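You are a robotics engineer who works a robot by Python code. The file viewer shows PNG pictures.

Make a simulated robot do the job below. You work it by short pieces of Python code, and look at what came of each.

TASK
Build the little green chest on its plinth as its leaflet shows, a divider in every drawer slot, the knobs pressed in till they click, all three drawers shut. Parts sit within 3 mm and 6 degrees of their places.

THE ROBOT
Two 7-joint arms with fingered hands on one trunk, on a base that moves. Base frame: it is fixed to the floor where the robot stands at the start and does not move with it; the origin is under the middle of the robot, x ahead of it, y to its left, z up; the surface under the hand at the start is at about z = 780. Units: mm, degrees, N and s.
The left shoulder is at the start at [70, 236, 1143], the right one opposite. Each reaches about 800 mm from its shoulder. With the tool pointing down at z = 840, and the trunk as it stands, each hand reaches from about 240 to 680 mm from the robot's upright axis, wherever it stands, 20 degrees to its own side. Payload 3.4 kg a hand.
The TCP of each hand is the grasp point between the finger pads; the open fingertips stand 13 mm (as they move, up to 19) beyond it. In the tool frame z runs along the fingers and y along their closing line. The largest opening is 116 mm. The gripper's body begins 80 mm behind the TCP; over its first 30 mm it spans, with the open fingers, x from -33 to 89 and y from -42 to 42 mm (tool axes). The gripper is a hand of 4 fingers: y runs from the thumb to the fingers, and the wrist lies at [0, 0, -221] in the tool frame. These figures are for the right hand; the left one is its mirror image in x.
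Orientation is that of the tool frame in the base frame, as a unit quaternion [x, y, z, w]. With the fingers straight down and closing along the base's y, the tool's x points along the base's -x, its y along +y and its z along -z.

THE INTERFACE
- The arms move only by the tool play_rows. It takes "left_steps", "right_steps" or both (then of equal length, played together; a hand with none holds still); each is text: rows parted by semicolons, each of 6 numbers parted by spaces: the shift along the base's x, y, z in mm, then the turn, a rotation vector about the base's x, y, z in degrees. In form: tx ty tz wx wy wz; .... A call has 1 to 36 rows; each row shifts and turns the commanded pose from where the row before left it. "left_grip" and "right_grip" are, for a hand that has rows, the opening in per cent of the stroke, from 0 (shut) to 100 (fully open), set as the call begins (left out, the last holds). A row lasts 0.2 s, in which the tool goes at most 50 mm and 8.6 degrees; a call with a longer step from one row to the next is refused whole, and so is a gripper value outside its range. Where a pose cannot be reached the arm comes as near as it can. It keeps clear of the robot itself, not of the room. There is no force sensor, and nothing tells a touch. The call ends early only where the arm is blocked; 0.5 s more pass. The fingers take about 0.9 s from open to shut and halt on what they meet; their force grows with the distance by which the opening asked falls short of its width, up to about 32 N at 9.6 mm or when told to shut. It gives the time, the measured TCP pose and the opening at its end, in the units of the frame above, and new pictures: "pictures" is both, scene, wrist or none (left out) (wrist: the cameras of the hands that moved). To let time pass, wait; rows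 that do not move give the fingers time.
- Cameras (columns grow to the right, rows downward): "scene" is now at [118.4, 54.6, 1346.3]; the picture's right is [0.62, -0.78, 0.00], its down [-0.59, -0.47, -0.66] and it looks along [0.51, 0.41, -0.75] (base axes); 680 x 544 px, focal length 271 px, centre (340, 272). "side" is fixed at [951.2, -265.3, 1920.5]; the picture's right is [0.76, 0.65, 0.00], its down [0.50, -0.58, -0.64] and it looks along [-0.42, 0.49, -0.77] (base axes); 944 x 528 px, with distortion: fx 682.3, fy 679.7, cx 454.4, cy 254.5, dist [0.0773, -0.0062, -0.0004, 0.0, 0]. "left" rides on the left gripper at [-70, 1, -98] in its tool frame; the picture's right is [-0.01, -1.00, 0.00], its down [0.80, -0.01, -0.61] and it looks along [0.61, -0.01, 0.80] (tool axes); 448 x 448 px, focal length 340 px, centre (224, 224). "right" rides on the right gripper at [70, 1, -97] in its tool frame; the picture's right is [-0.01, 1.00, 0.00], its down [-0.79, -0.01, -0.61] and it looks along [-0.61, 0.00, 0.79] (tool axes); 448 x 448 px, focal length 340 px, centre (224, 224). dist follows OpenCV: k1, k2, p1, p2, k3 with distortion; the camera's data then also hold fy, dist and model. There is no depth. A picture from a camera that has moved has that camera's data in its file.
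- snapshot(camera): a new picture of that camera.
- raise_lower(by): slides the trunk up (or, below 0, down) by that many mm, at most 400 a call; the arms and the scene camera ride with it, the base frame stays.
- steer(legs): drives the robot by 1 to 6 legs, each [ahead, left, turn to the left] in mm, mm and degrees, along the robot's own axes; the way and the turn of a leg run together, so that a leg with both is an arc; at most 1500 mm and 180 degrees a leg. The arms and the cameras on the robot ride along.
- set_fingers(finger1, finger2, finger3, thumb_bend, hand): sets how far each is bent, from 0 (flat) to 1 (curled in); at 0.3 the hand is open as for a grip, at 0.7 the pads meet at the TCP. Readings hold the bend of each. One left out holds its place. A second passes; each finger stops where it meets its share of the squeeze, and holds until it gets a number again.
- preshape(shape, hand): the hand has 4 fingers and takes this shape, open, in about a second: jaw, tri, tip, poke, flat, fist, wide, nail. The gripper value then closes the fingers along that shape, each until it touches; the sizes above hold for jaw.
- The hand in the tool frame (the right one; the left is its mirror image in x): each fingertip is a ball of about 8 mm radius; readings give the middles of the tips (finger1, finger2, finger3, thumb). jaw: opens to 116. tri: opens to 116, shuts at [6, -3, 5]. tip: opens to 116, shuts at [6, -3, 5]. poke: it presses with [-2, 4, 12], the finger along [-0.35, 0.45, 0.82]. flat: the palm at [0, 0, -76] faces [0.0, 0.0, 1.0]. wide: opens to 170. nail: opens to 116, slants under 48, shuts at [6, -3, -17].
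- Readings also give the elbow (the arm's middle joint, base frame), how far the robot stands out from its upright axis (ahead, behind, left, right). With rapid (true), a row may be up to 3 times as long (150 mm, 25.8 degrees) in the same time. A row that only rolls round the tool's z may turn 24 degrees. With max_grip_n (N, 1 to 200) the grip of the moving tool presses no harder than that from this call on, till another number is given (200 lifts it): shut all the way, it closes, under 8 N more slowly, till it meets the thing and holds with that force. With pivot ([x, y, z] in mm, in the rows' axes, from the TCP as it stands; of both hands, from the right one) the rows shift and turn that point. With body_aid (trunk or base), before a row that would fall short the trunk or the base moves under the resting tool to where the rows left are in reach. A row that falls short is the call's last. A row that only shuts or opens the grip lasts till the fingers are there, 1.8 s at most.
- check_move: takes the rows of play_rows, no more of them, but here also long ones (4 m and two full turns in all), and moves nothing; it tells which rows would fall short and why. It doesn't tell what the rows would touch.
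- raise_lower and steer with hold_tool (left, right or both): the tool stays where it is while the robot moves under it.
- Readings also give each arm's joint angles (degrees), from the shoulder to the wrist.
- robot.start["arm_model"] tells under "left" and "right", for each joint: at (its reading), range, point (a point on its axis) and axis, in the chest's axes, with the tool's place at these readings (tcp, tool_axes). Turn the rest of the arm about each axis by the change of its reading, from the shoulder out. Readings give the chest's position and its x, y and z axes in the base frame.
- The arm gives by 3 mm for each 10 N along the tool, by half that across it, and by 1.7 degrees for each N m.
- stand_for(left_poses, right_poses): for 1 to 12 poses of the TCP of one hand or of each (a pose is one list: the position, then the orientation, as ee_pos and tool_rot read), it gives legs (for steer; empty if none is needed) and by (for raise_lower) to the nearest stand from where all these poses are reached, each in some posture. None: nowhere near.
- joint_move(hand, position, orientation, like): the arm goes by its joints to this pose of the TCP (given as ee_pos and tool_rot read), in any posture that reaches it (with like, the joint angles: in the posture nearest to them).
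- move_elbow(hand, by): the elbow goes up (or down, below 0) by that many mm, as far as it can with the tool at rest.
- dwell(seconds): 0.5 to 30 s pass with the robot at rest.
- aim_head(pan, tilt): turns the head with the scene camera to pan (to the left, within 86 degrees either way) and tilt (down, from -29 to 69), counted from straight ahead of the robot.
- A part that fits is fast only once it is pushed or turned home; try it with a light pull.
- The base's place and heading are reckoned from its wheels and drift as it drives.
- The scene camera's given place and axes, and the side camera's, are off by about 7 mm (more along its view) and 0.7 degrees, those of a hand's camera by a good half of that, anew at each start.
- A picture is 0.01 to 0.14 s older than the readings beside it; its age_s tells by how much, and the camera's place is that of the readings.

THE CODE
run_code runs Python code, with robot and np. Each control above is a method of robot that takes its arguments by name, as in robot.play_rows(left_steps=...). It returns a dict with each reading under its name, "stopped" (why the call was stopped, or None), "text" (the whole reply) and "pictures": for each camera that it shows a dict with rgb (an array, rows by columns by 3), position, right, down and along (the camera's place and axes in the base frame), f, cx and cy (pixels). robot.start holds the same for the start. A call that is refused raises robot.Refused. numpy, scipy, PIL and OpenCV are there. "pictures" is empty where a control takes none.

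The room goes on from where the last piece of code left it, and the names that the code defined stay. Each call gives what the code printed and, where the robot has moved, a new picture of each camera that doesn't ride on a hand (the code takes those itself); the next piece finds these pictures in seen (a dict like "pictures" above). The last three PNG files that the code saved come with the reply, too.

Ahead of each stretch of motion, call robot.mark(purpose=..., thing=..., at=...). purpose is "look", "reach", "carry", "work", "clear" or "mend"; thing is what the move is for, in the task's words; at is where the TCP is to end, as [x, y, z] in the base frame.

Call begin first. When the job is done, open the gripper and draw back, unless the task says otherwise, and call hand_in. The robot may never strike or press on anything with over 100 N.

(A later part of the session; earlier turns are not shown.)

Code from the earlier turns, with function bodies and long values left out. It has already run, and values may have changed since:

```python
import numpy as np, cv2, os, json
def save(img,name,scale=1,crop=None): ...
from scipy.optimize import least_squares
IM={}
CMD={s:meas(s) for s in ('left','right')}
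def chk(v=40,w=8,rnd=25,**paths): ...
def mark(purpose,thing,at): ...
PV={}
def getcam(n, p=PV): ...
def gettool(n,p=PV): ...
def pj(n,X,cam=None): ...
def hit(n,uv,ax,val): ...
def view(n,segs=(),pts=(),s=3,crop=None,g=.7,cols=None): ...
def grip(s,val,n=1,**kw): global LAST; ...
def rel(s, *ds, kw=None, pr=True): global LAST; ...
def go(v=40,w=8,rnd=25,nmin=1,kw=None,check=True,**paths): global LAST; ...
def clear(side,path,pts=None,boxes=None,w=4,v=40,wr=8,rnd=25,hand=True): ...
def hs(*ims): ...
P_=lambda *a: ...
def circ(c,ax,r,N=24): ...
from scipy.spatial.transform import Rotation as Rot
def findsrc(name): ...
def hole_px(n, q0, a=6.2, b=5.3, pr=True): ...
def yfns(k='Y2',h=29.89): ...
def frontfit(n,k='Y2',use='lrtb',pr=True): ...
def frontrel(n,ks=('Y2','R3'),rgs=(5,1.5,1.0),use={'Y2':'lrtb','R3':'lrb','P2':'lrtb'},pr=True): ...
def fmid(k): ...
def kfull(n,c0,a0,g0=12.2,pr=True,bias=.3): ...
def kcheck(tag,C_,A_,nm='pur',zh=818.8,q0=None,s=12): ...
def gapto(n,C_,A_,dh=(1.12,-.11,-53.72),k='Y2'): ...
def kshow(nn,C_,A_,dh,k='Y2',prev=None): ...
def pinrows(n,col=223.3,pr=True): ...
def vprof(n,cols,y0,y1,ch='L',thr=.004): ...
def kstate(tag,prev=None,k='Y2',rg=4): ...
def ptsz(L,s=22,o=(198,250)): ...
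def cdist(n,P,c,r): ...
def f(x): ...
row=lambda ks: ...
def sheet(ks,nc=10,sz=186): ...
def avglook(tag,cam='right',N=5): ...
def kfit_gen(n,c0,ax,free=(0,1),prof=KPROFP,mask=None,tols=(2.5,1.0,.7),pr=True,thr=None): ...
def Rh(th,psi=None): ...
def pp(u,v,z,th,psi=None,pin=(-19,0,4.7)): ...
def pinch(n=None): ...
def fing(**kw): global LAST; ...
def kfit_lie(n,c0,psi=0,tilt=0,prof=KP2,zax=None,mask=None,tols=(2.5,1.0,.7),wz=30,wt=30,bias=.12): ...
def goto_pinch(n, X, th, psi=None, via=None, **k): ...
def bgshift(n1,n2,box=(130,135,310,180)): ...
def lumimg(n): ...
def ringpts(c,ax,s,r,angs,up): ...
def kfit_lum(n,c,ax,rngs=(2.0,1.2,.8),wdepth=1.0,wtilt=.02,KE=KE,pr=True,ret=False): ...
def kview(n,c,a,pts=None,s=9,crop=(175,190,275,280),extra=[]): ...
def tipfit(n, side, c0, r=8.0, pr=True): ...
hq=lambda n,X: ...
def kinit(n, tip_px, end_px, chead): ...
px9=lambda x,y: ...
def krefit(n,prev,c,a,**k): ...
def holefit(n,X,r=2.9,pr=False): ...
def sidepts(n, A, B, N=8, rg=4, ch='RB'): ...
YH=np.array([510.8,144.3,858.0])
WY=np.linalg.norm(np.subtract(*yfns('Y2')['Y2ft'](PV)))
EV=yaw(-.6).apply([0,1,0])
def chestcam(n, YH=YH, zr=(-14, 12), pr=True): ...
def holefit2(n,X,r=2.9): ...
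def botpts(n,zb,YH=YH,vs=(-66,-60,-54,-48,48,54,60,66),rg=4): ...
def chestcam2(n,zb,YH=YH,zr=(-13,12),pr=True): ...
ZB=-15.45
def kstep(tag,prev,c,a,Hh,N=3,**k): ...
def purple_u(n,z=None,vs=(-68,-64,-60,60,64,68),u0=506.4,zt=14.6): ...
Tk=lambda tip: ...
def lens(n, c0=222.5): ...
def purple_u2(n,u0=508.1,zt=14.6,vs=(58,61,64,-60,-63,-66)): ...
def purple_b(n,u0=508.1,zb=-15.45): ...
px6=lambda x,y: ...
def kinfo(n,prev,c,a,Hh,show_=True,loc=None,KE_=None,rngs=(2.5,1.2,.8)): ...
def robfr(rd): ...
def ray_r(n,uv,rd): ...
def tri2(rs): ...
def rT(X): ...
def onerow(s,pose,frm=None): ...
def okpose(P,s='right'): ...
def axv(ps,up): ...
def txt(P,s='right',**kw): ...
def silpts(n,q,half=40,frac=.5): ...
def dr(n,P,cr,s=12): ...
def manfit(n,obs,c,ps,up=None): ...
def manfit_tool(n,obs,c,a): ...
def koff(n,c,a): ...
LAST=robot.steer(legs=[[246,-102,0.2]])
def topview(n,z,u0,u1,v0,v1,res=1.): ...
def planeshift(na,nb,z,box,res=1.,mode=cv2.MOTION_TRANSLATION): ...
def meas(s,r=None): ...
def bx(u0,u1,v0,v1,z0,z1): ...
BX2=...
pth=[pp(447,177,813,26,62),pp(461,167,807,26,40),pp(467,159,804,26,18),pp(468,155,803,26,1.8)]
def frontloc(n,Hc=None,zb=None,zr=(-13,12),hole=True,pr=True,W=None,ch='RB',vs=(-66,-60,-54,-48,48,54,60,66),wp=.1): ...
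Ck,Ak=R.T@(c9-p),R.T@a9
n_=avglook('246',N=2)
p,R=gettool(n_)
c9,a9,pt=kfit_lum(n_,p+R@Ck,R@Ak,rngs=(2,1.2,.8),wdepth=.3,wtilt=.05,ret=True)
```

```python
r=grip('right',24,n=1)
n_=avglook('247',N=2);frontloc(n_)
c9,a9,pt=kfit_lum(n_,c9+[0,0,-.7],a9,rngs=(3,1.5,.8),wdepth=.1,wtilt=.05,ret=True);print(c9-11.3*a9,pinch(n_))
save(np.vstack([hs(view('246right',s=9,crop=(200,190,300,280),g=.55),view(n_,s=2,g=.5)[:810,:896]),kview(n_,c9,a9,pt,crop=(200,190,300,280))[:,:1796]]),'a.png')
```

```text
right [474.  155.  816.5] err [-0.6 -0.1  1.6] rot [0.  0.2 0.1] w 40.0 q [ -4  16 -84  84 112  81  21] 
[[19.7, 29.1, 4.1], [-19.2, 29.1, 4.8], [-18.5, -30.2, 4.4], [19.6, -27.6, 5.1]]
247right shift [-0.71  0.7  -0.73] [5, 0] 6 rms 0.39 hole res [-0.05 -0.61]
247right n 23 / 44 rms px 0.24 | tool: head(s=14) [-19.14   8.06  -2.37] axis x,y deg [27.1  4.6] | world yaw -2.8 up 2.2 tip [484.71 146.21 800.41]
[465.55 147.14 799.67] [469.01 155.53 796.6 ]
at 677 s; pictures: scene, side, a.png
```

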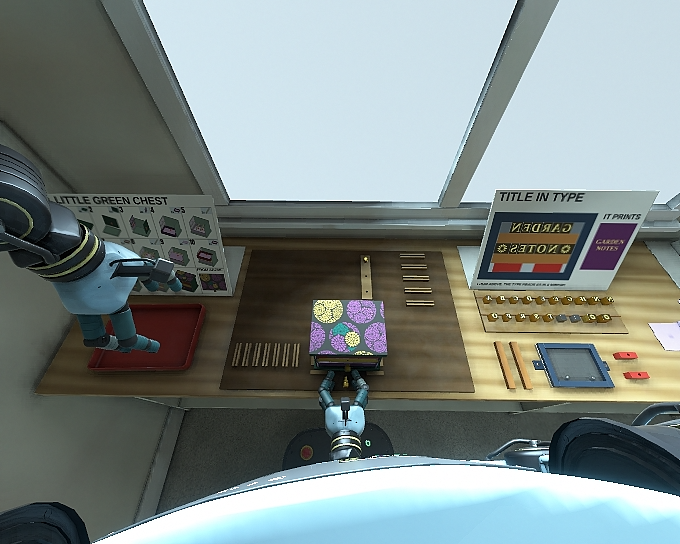

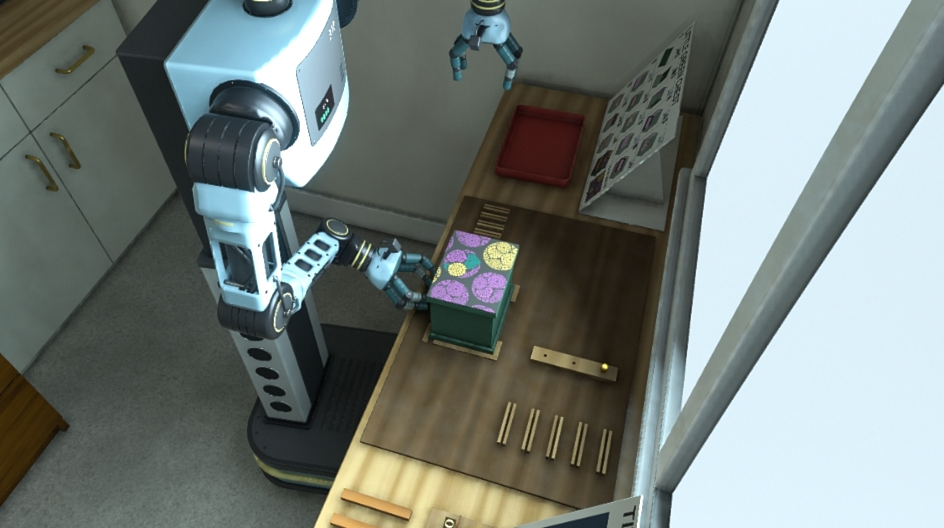

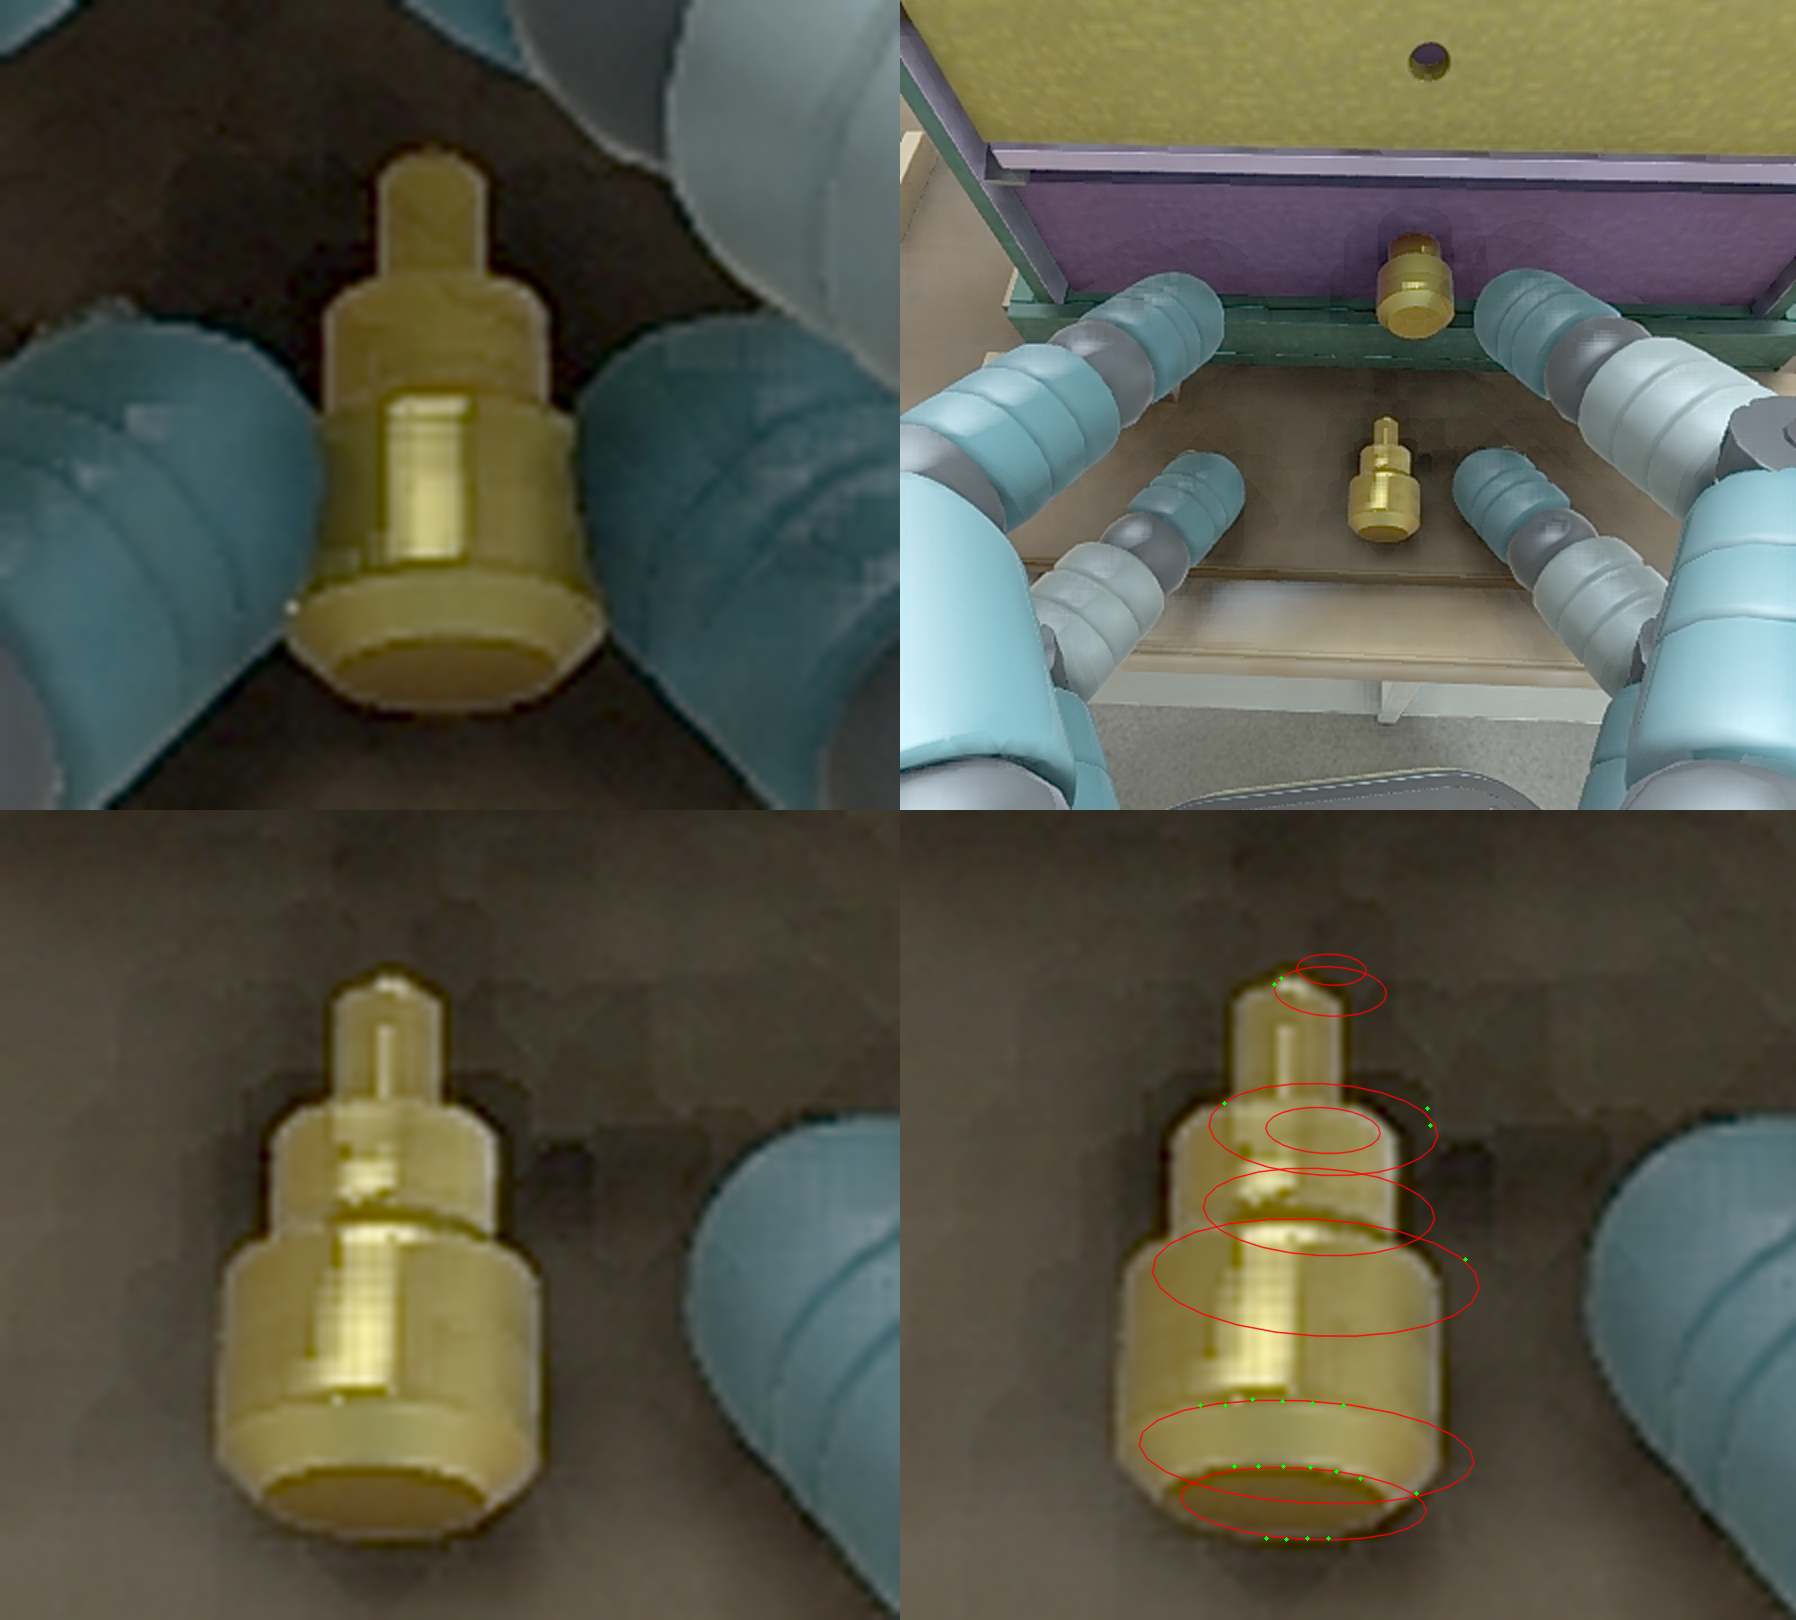

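```python
c0_,a0_=kinit('247right',(242.7,207.6),(241.3,262.7),((-21.8,7.3,1),(26,3)))
c9,a9,pt=kfit_lum('247right',c0_,a0_,rngs=(1.5,1,.8),wdepth=.1,wtilt=.05,ret=True);HK=c9-11.2*a9;psK=np.degrees(np.arctan2(a9[1],a9[0]));print(HK,psK)
p,R=CMD['right'];off=p+R.apply([-19,0,4.7])-pinch('247right');print('off',off)
tR=[pp(*(np.array([HK[0],HK[1]+3,797.5])+off*[1,1,0]),15,psK),pp(*(np.array([HK[0],HK[1],795.9])+off*[1,1,.5]),6,psK)]
Rl=Rot.from_quat([0.71,0.70,0,0]);Rl=Rot.from_euler('z',-.7,degrees=True)*Rot.from_quat([.70711,.70711,0,0])
tL=[(P_(545,260,1020),Rl),(P_(555,145,968),Rl),(P_(555,145,952),Rl)]
clear('right',tR,boxes=BX2,w=40,v=5,wr=3)
chk(right=tR,left=tL,v=36,w=3)
```

```text
247right n 43 / 44 rms px 0.21 | tool: head(s=14) [-22.12   7.     0.63] axis x,y deg [25.8  2.9] | world yaw -1.1 up 0.7 tip [486.09 147.95 795.85]
[467.   148.33 795.61] -1.1287494074030917
off [ 1.49 -0.53 -0.8 ]
9 rows {'chest': [(9, 0.0)], 'plinth': [(20, 0.0)], 'pknob': [(4, 0.0)], 'stopR': [(17, 9.0)], 'stopL': [(9, 0.0)], 'mat': [(-1, 9.0)], 'table': [(3, 9.0)]}
12 rows: every row is in reach
left fingertips at the last pose, as now bent (base frame): [[501.0, 359.0, 948.0], [487.0, 394.0, 948.0], [398.0, 356.0, 948.0], [413.0, 322.0, 947.0]]
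right fingertips at the last pose, as now bent (base frame): [[385.0, 301.0, 834.0], [382.0, 299.0, 796.0], [359.0, 353.0, 796.0], [363.0, 353.0, 834.0]]
at 677 s; pictures: scene, side
```

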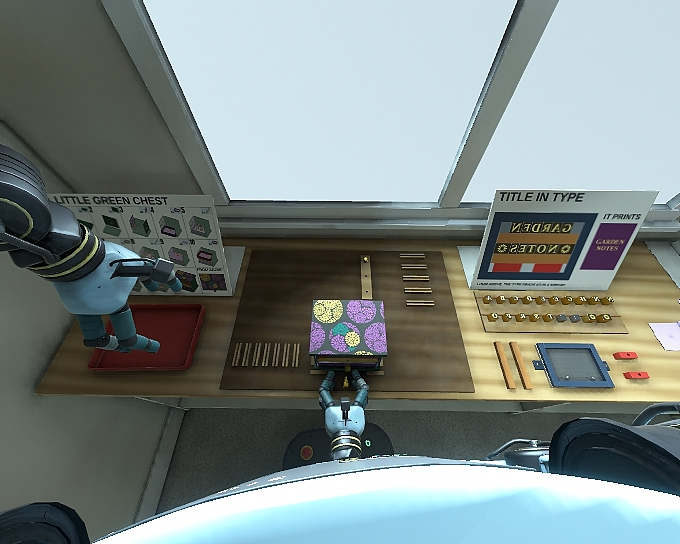

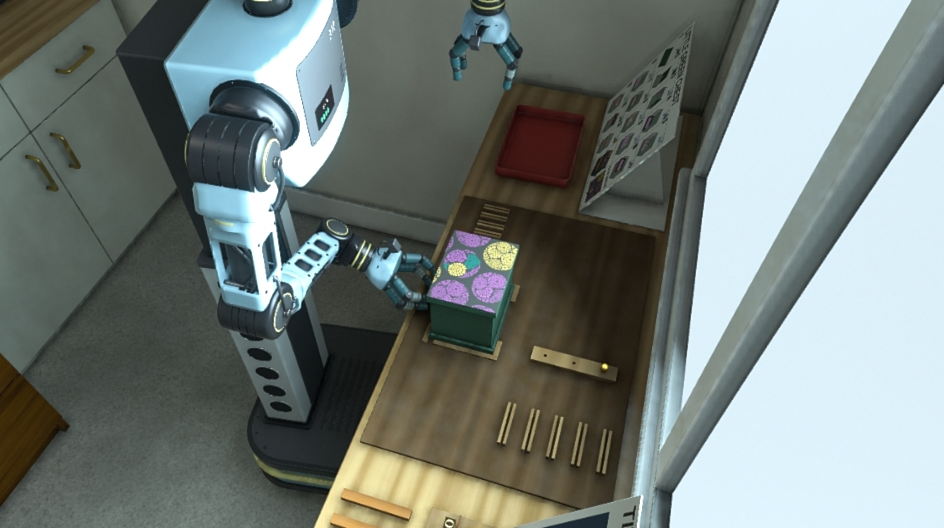

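```python
tR=[pp(*(np.array([HK[0],HK[1]+3,798.2])+off*[1,1,0]),15,psK),pp(*(np.array([HK[0],HK[1],796.3])+off*[1,1,0]),6,psK)]
mark('reach','the knob for the yellow drawer',tR[-1][0])
go(right=tR,left=tL,v=32,w=3,kw=dict(right_grip=19,left_grip=35))
mark('work','steady the chest by its lid',P_(555,145,938))
r=rel('left',(0,0,-4),(0,0,-4),(0,0,-3),(0,0,-2),(0,0,-1.5));print(r['left_fingertips'])
n_=avglook('248',N=3);frontloc(n_)
c9,a9,pt=kfit_lum(n_,c9,a9,rngs=(3,1.5,.8),wdepth=.1,wtilt=.05,ret=True);print(c9-11.3*a9,pinch(n_));koff(n_,c9,a9)
save(np.vstack([hs(view('247right',s=9,crop=(175,190,275,280),g=.55),view(n_,s=2,g=.5)[:810,:896]),kview(n_,c9,a9,pt)[:,:1796]]),'a.png')
```

```text
right [464.1 148.5 814.7] err [-1.7  0.7 -1. ] rot [ 0.1 -0.2  0.1] w 31.1 q [ -4   3 -88  54  95  94  40] 
left [552.4 144.  950.9] err [-2.6 -1.  -1.1] rot [ 0.   0.  -0.1] w 58.2 q [  65    8  -94   96 -116   86  -99] 
left [553.1 144.8 944.3] err [-1.9 -0.2  6.8] rot [-0.1 -0.1 -0.1] w 58.8 q [  64    8  -94   95 -116   85  -99] 
[[-18.4, 36.9, 4.8], [19.0, 37.7, 4.9], [18.9, -36.2, 5.3], [-19.2, -37.9, 4.5]]
248right shift [ 0.5   0.9  -0.03] [8, 7] 8 rms 22036.73 hole res [-64247.56     -8.02]
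248right n 42 / 44 rms px 0.17 | tool: head(s=14) [-20.97  -0.1    4.22] axis x,y deg [7.1 0.5] | world yaw -1.5 up 1.4 tip [487.02 148.16 795.  ]
[467.83 148.67 794.53] [465.81 148.62 796.38]
   pinch at s=13.4, knob axis below pinch by 1.91, y 0.0, angle to hand 7.1 / 0.5
at 683 s; pictures: scene, side, a.png
```

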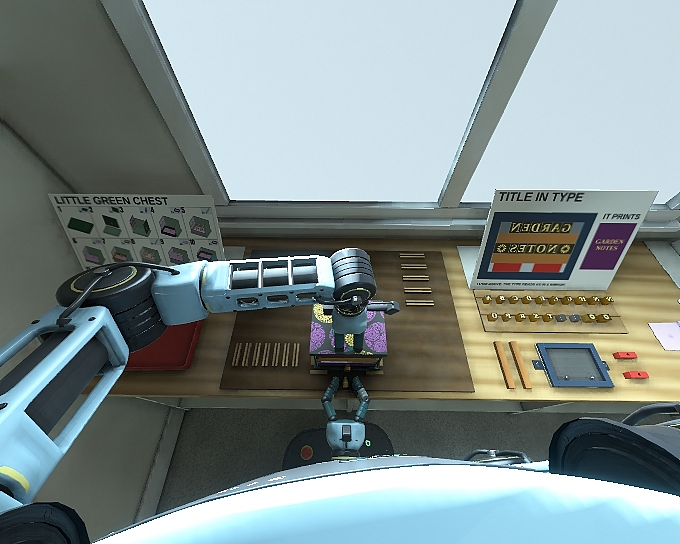

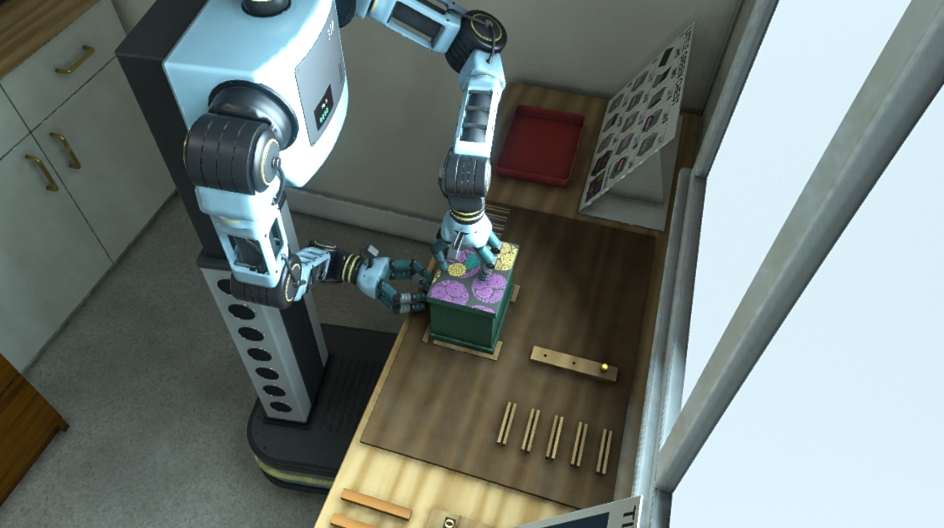

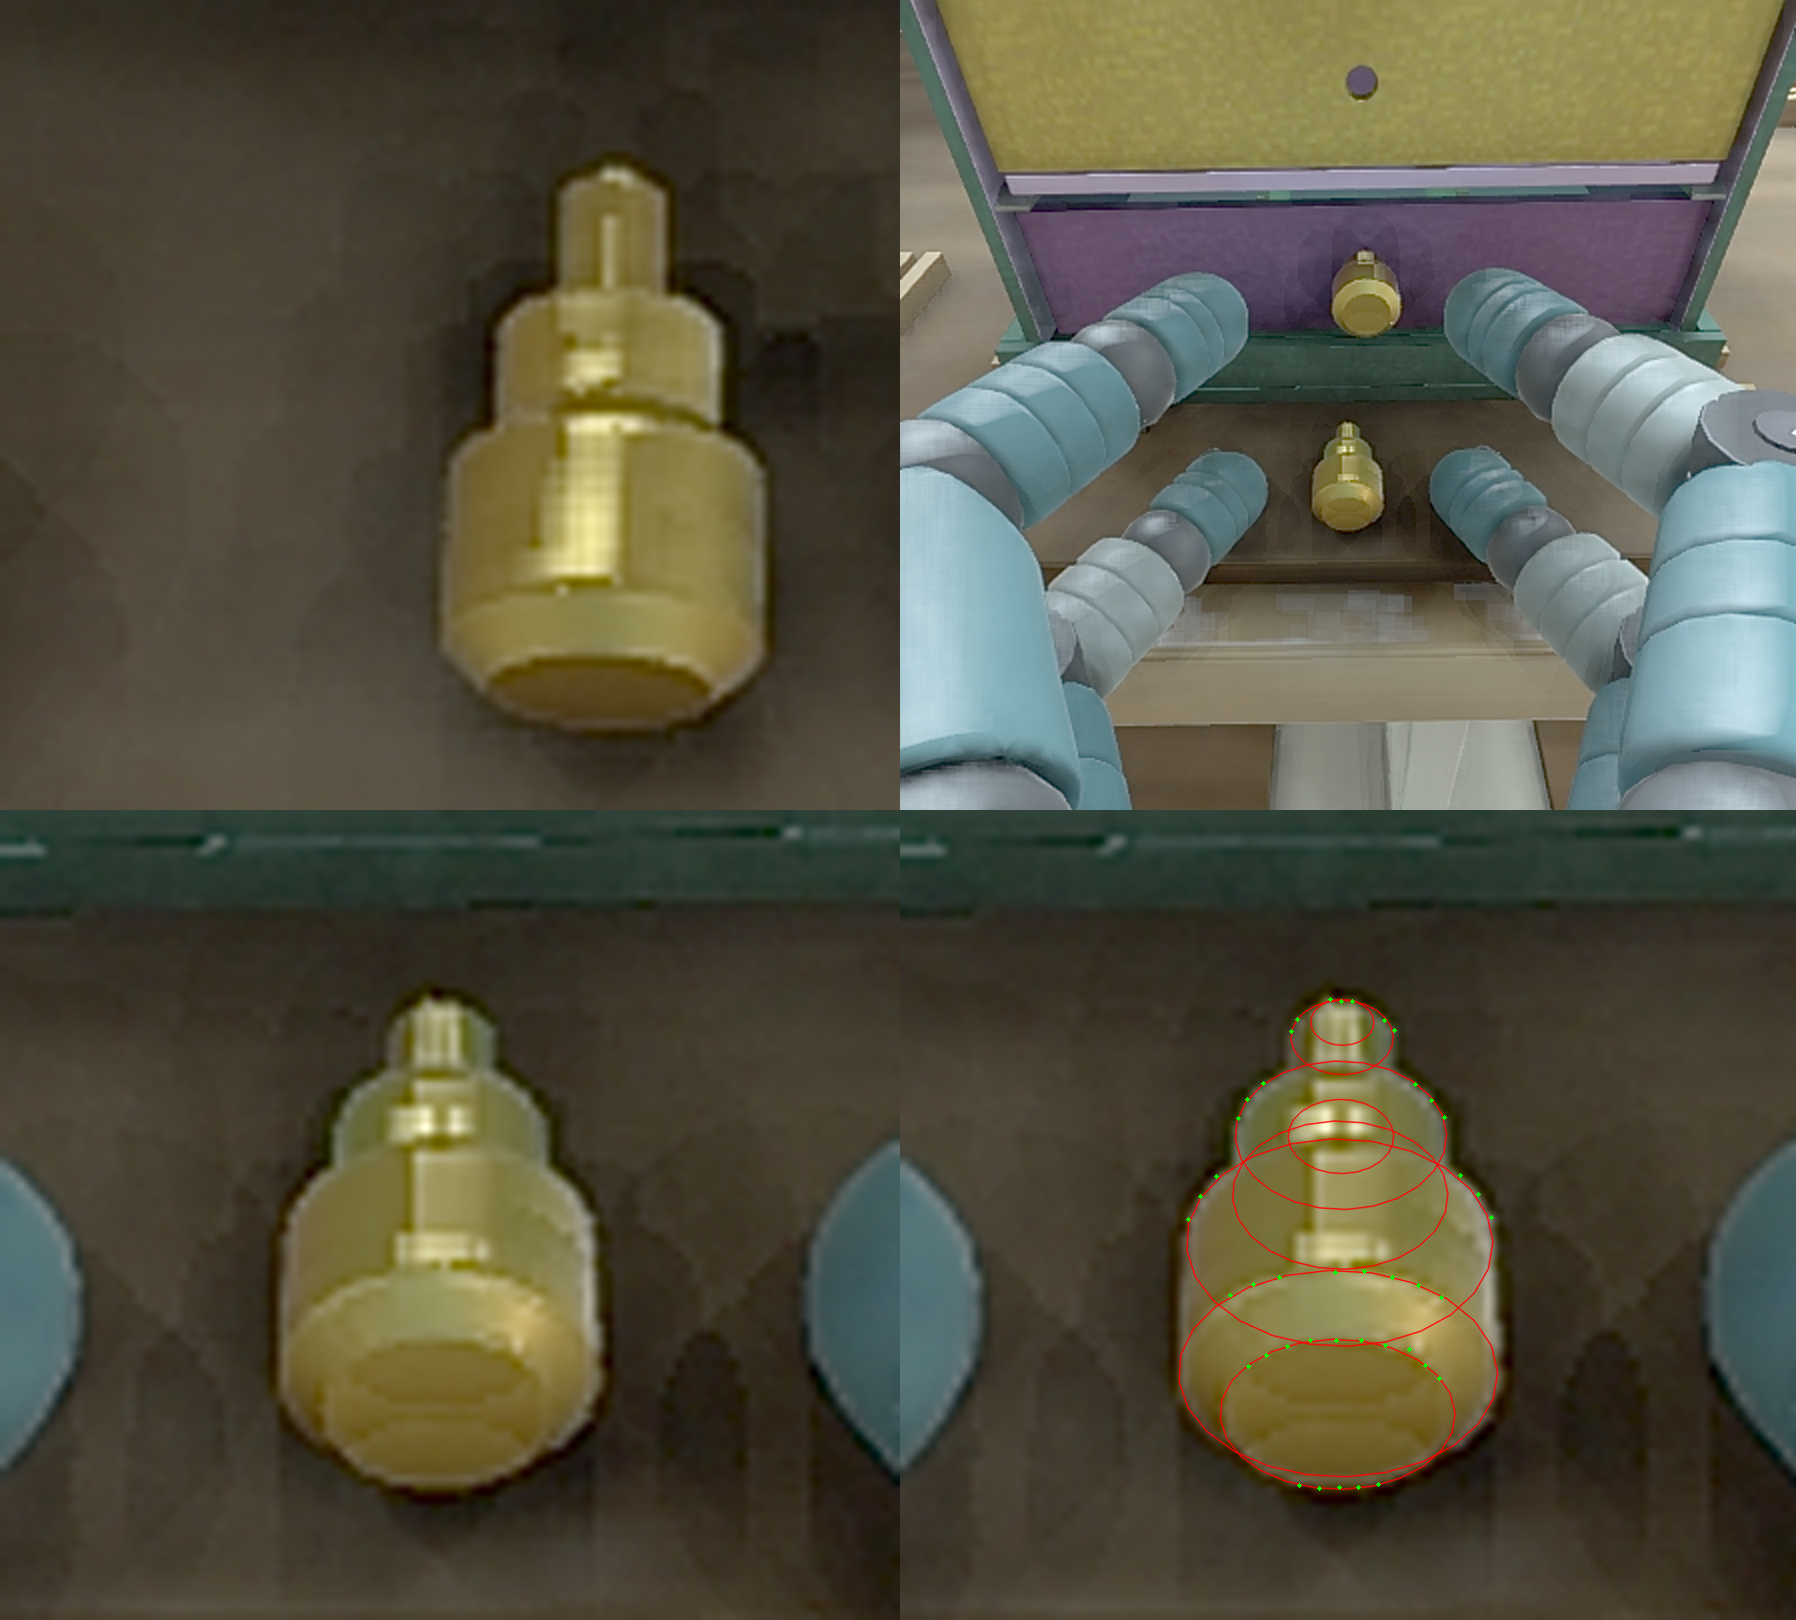

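```python
frontloc('248right',hole=False)
r=rel('right',(.5,0,-.4),(.5,0,-.4))
n_=avglook('249',N=3);frontloc(n_,hole=False)
c9,a9,pt=kfit_lum(n_,c9,a9,rngs=(3,1.5,.8),wdepth=.1,wtilt=.05,ret=True);print(c9-11.3*a9,pinch(n_));koff(n_,c9,a9)
o=getcam(n_)[0];hk=c9-11.3*a9;hk=o+(hk-o)*(795.3-o[2])/(hk[2]-o[2]);print('on the mat:',hk,hk-pinch(n_))
```

```text
248right shift [ 0.57  0.88 -0.19] [8, 7] 8 rms 0.41 hole res 
right [466.2 146.8 815.1] err [-0.6 -1.1  0.2] rot [ 0.1 -0.2  0.1] w 31.1 q [ -4   4 -88  54  95  93  40] 
249right shift [-0.55  0.51  0.28] [8, 7] 8 rms 0.35 hole res 
249right n 44 / 44 rms px 0.16 | tool: head(s=14) [-20.93  -0.74   1.8 ] axis x,y deg [6.8 0.4] | world yaw -1.4 up 1.0 tip [486.86 148.1  794.73]
[467.67 148.56 794.39] [468.04 147.82 795.96]
   pinch at s=11.0, knob axis below pinch by 1.58, y -0.7, angle to hand 6.8 / 0.4
on the mat: [466.85 148.55 795.3 ] [-1.18  0.73 -0.66]
at 685 s; pictures: scene, side
```

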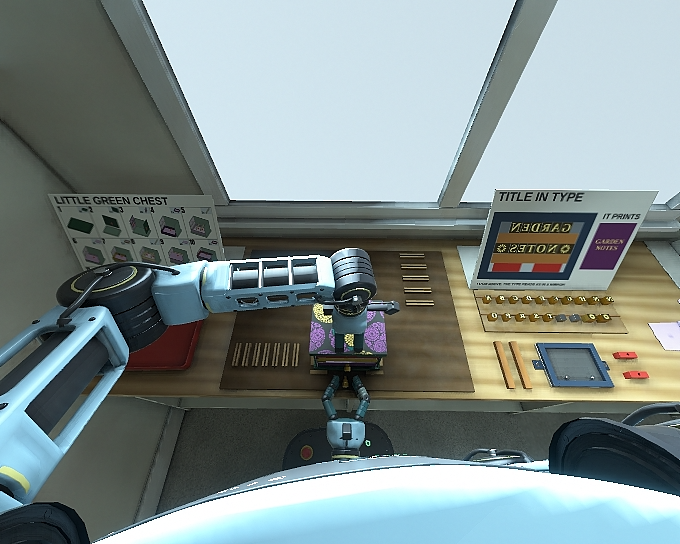

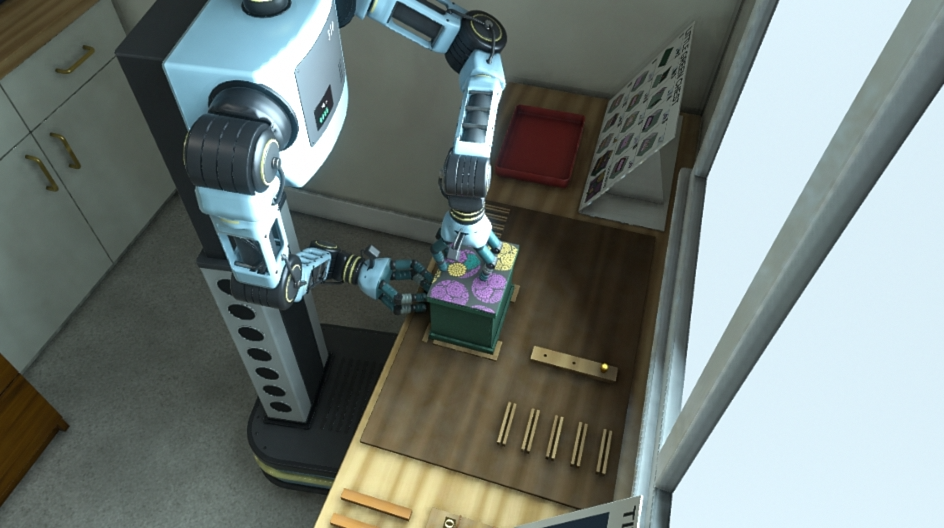

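```python
ks=[k for k in IM if k.endswith('right') and k[:3].isdigit() and 205<=int(k[:3])<=226]
for k in ks:
    p,R=gettool(k);print(k,pinch(k).round(2),'pitch',np.degrees(np.arcsin(-R[2,2])).round(1),IM[k]['rd']['right_fingertips'][1:3],[round(PV[f'i_{k}_{i}'],2) for i in range(3)])
```

```text
205right [474.89 144.03 799.81] pitch 5.8 [[-18.8, 16.5, 6.8], [-18.9, -7.4, 4.9]] [0.0, 0.0, 0.0]
206right [474.8  145.02 795.24] pitch 5.9 [[-18.4, 12.9, 6.5], [-18.9, -15.1, 6.2]] [0.0, 0.0, 0.0]
207right [473.9  144.34 795.66] pitch 5.9 [[-18.9, 19.2, 5.1], [-18.8, -19.9, 5.2]] [np.float64(1.36), np.float64(-1.35), np.float64(-0.07)]
208right [475.35 145.83 795.27] pitch 5.9 [[-18.9, 19.2, 5.1], [-18.8, -19.9, 5.2]] [0.0, 0.0, 0.0]
209right [475.57 145.85 795.12] pitch 5.9 [[-19.3, 12.5, 4.7], [-18.8, -12.4, 4.3]] [0.0, 0.0, 0.0]
210right [474.48 145.15 793.65] pitch 5.8 [[-19.3, 12.5, 4.7], [-18.8, -12.4, 4.3]] [0.0, 0.0, 0.0]
211right [480.86 144.26 817.64] pitch 5.8 [[-19.3, 12.5, 4.7], [-18.8, -12.4, 4.3]] [np.float64(1.08), np.float64(-0.54), np.float64(-0.3)]
212right [483.86 144.16 820.07] pitch 5.9 [[-19.3, 12.5, 4.7], [-18.8, -12.4, 4.3]] [np.float64(0.83), np.float64(-1.0), np.float64(-0.22)]
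213right [488.39 143.58 820.69] pitch 5.8 [[-18.6, 10.2, 4.0], [-19.3, -10.8, 4.4]] [np.float64(0.16), np.float64(-0.16), np.float64(-0.21)]
214right [488.45 143.57 820.69] pitch 5.8 [[-18.6, 10.2, 4.0], [-19.3, -10.8, 4.4]] [np.float64(0.15), np.float64(-0.18), np.float64(-0.21)]
215right [485.72 143.31 821.2 ] pitch 5.8 [[-18.6, 10.2, 4.0], [-18.8, -11.8, 4.4]] [np.float64(0.79), np.float64(-0.42), np.float64(0.01)]
216right [485.75 143.29 821.21] pitch 5.8 [[-18.7, 11.5, 4.8], [-18.8, -11.8, 4.4]] [np.float64(0.9), np.float64(-0.37), np.float64(0.11)]
217right [485.74 143.29 821.2 ] pitch 5.8 [[-18.7, 11.5, 4.8], [-18.8, -11.8, 4.4]] [np.float64(0.89), np.float64(-0.37), np.float64(0.1)]
218right [475.3  143.77 795.58] pitch 5.9 [[-19.2, 19.1, 5.0], [-19.2, -18.9, 4.4]] [np.float64(0.52), np.float64(-1.18), np.float64(-0.22)]
219right [474.71 146.15 794.61] pitch 5.8 [[-19.2, 19.1, 5.0], [-19.2, -18.9, 4.4]] [np.float64(0.97), np.float64(-0.73), np.float64(0.09)]
220right [475.18 146.05 794.55] pitch 5.8 [[-19.1, 12.7, 5.1], [-19.6, -12.2, 5.2]] [np.float64(1.13), np.float64(-0.99), np.float64(-0.0)]
221right [482.31 143.16 820.17] pitch 6.2 [[-19.1, 12.7, 5.1], [-19.6, -12.2, 5.2]] [np.float64(1.12), np.float64(-0.37), np.float64(0.24)]
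222right [487.8  144.25 820.77] pitch 6.2 [[-19.1, 12.7, 5.1], [-19.6, -12.2, 5.2]] [np.float64(-0.2), np.float64(-0.52), np.float64(0.8)]
223right [489.41 143.98 820.29] pitch 6.0 [[-19.1, 12.7, 5.1], [-19.6, -12.2, 5.2]] [np.float64(0.39), np.float64(-0.66), np.float64(0.06)]
224right [490.77 144.91 820.55] pitch 6.1 [[-19.1, 12.7, 5.1], [-19.6, -12.2, 5.2]] [np.float64(0.71), np.float64(0.41), np.float64(-0.05)]
225right [492.31 144.7  821.  ] pitch 6.2 [[-18.6, 12.3, 5.2], [-19.6, -12.2, 5.2]] [np.float64(0.86), np.float64(-0.91), np.float64(-0.26)]
226right [494.12 144.82 820.56] pitch 6.3 [[-18.6, 11.7, 4.2], [-19.5, -11.1, 6.3]] [np.float64(0.83), np.float64(-0.69), np.float64(-0.45)]
at 685 s; pictures: none, as the robot has not moved
```

```python
r=rel('right',(-.2,.3,-.6),(-.2,.3,-.6))
r=grip('right',0,n=1,max_grip_n=5)
n_=avglook('250',N=3);frontloc(n_,hole=False)
c9,a9,pt=kfit_lum(n_,c9,a9,rngs=(3,1.5,.8),wdepth=.1,wtilt=.05,ret=True);print(c9-11.3*a9,pinch(n_));koff(n_,c9,a9)
save(np.vstack([hs(view('220right',s=9,crop=(175,190,275,280),g=.5),view(n_,s=2,g=.5)[:810,:896]),kview(n_,c9,a9,pt)[:,:1796]]),'a.png')
```

```text
right [464.7 148.9 812.8] err [-1.7  0.5 -0.9] rot [ 0.1 -0.2  0.1] w 31.1 q [ -4   3 -87  53  95  93  41] 
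right [464.8 148.8 812.8] err [-1.6  0.3 -0.9] rot [ 0.1 -0.2  0.1] w 2.5 q [ -4   3 -87  53  95  93  41] 
[[18.8, 5.2, 3.8], [-19.0, 11.1, 6.4], [-19.2, -14.2, 4.7], [18.8, -7.3, 4.4]]
250right shift [0.57 0.95 0.55] [7, 6] 8 rms 0.34 hole res 
250right n 39 / 44 rms px 0.21 | tool: head(s=14) [-19.44  -0.85   2.29] axis x,y deg [6.6 1. ] | world yaw -2.0 up 0.8 tip [487.27 149.41 794.76]
[468.09 150.08 794.49] [467.81 149.28 794.64]
   pinch at s=11.7, knob axis below pinch by 0.17, y -0.6, angle to hand 6.6 / 1.0
at 688 s; pictures: scene, side, a.png
```

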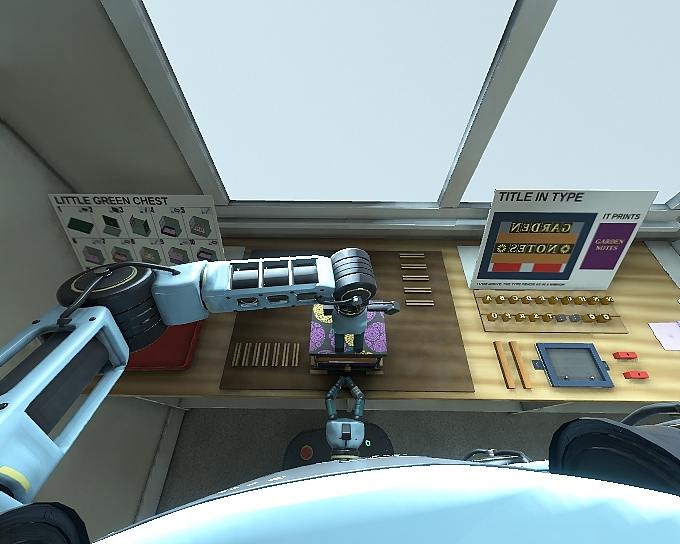

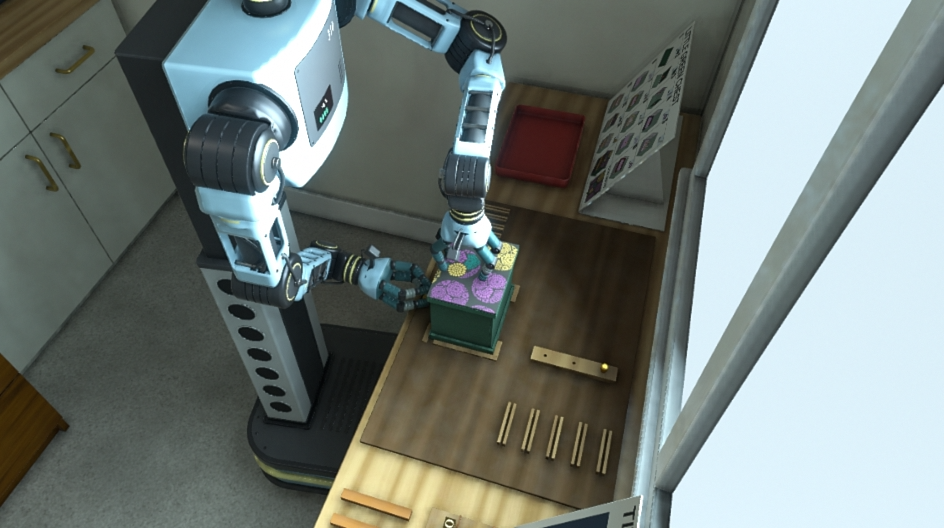

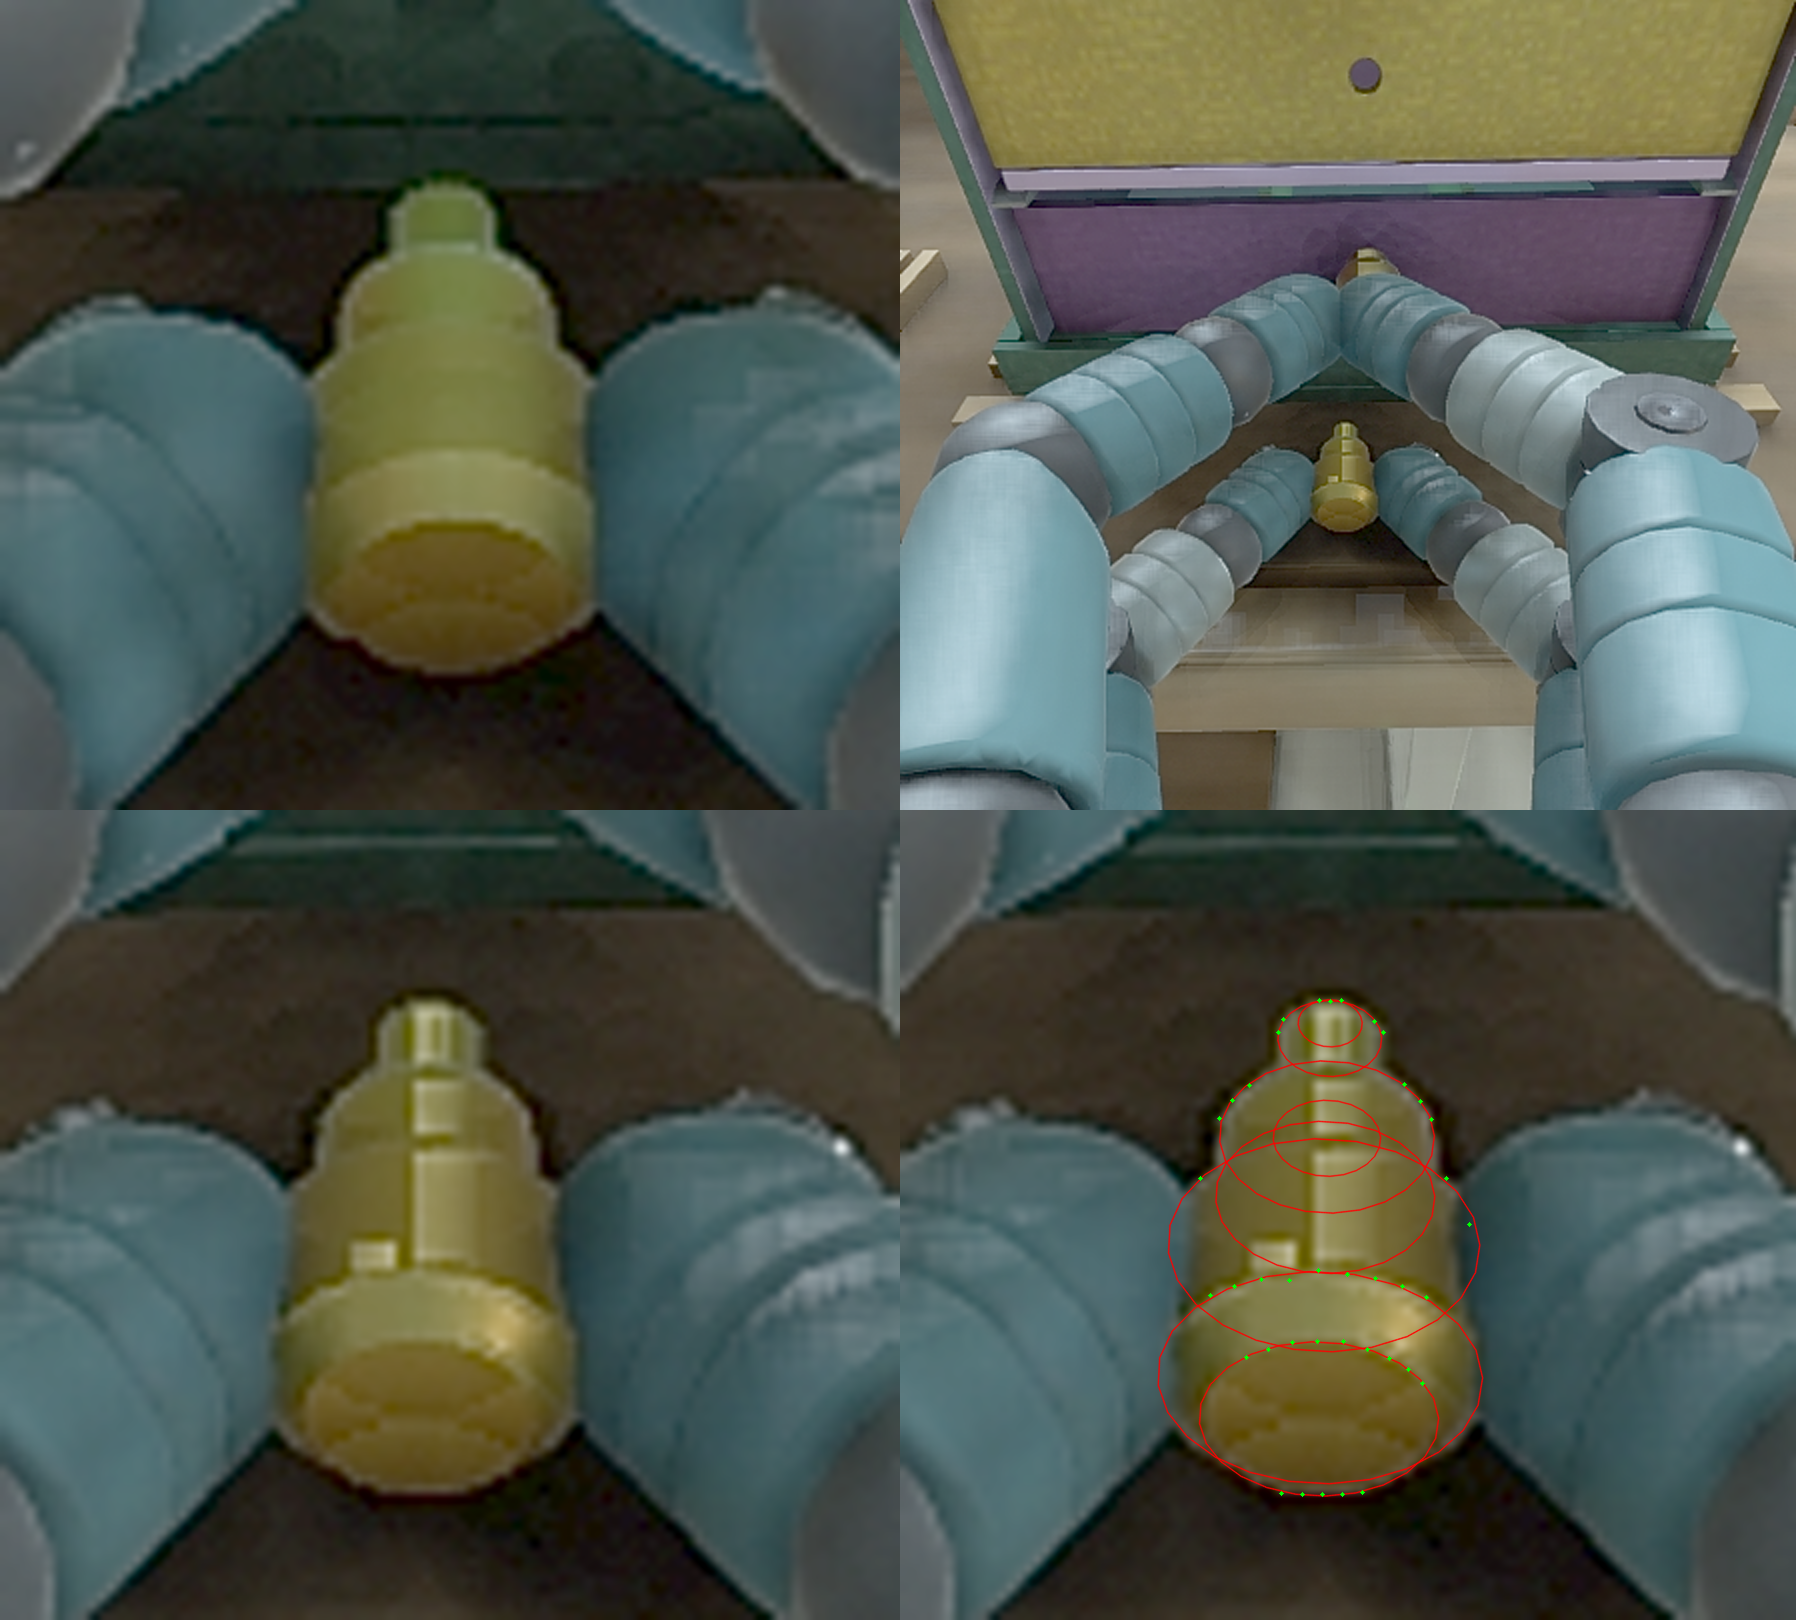

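```python
nn,cK,aK='250right',c9,a9
p,R=gettool(nn);Ck,Ak=R.T@(cK-p),R.T@aK
def pinch_for(tip,th,ps): R_=Rh(th,ps);return np.asarray(tip)-R_.apply(Ck+7.9*Ak-[-19,0,4.7])
thY,psY=6.2,0.2
X=pinch_for(YH+[-6.3,0,0],thY,psY);print(X,Rh(thY,psY).apply(Ak))
via=[np.array([467.8,148.5,826]),np.array([470,X[1]+1,850]),X+[-8,0,0]]
p,R=CMD['right'];off=p+R.apply([-19,0,4.7])-pinch(nn)
clear('right',[pp(*(q+off),thY,psY) for q in via+[X]],pts=np.array([Ck+7.9*Ak+[2.5,0,0],Ck+7.9*Ak-[2.5,0,0]]),boxes=BX2,w=10,v=7,wr=3,rnd=10)
mark('carry','the knob for the yellow drawer',pp(*X,thY,psY)[0])
goto_pinch(nn,X,thY,psY,via=via,v=7,w=3,rnd=10)
n_=avglook('251',N=3)
c9,a9,pt=krefit(n_,nn,cK,aK,wdepth=.3);koff(n_,c9,a9)
save(np.vstack([hs(view(n_,s=2,g=.5),view('234right',s=2,g=.5)),kview(n_,c9,a9,pt,extra=circ(YH,[1,0,0],2.9))[:,:1792]]),'a.png')
```

```text
[485.04 143.75 858.03] [ 1.   -0.01  0.01]
13 rows {'chest': [(0, 12.8), (7, 13.0)], 'plinth': [(12, 0.0), (24, 0.0)], 'lid': [(54, 12.1), (15, 13.0)], 'pknob': [(5, 5.4), (14, 0.0)], 'stopR': [(46, 1.7), (29, 1.2)], 'stopL': [(40, 0.0), (23, 0.0)], 'mat': [(4, 0.0), (-2, 0.0)], 'table': [(7, 0.0), (1, 0.0)]}
right [484.8 143.7 878.3] err [1.1 0.8 1.2] rot [ 0.  -0.1 -0.3] w 2.4 q [ -3  16 -88  81  96  93  26] 
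251right n 32 / 44 rms px 0.33 | tool: head(s=14) [-19.04  -0.93   1.92] axis x,y deg [ 6.  -0.1] | world yaw -0.0 up -0.0 tip [505.93 144.31 859.48]
   pinch at s=11.3, knob axis below pinch by -0.24, y -0.9, angle to hand 6.0 / -0.1
at 691 s; pictures: scene, side, a.png
```

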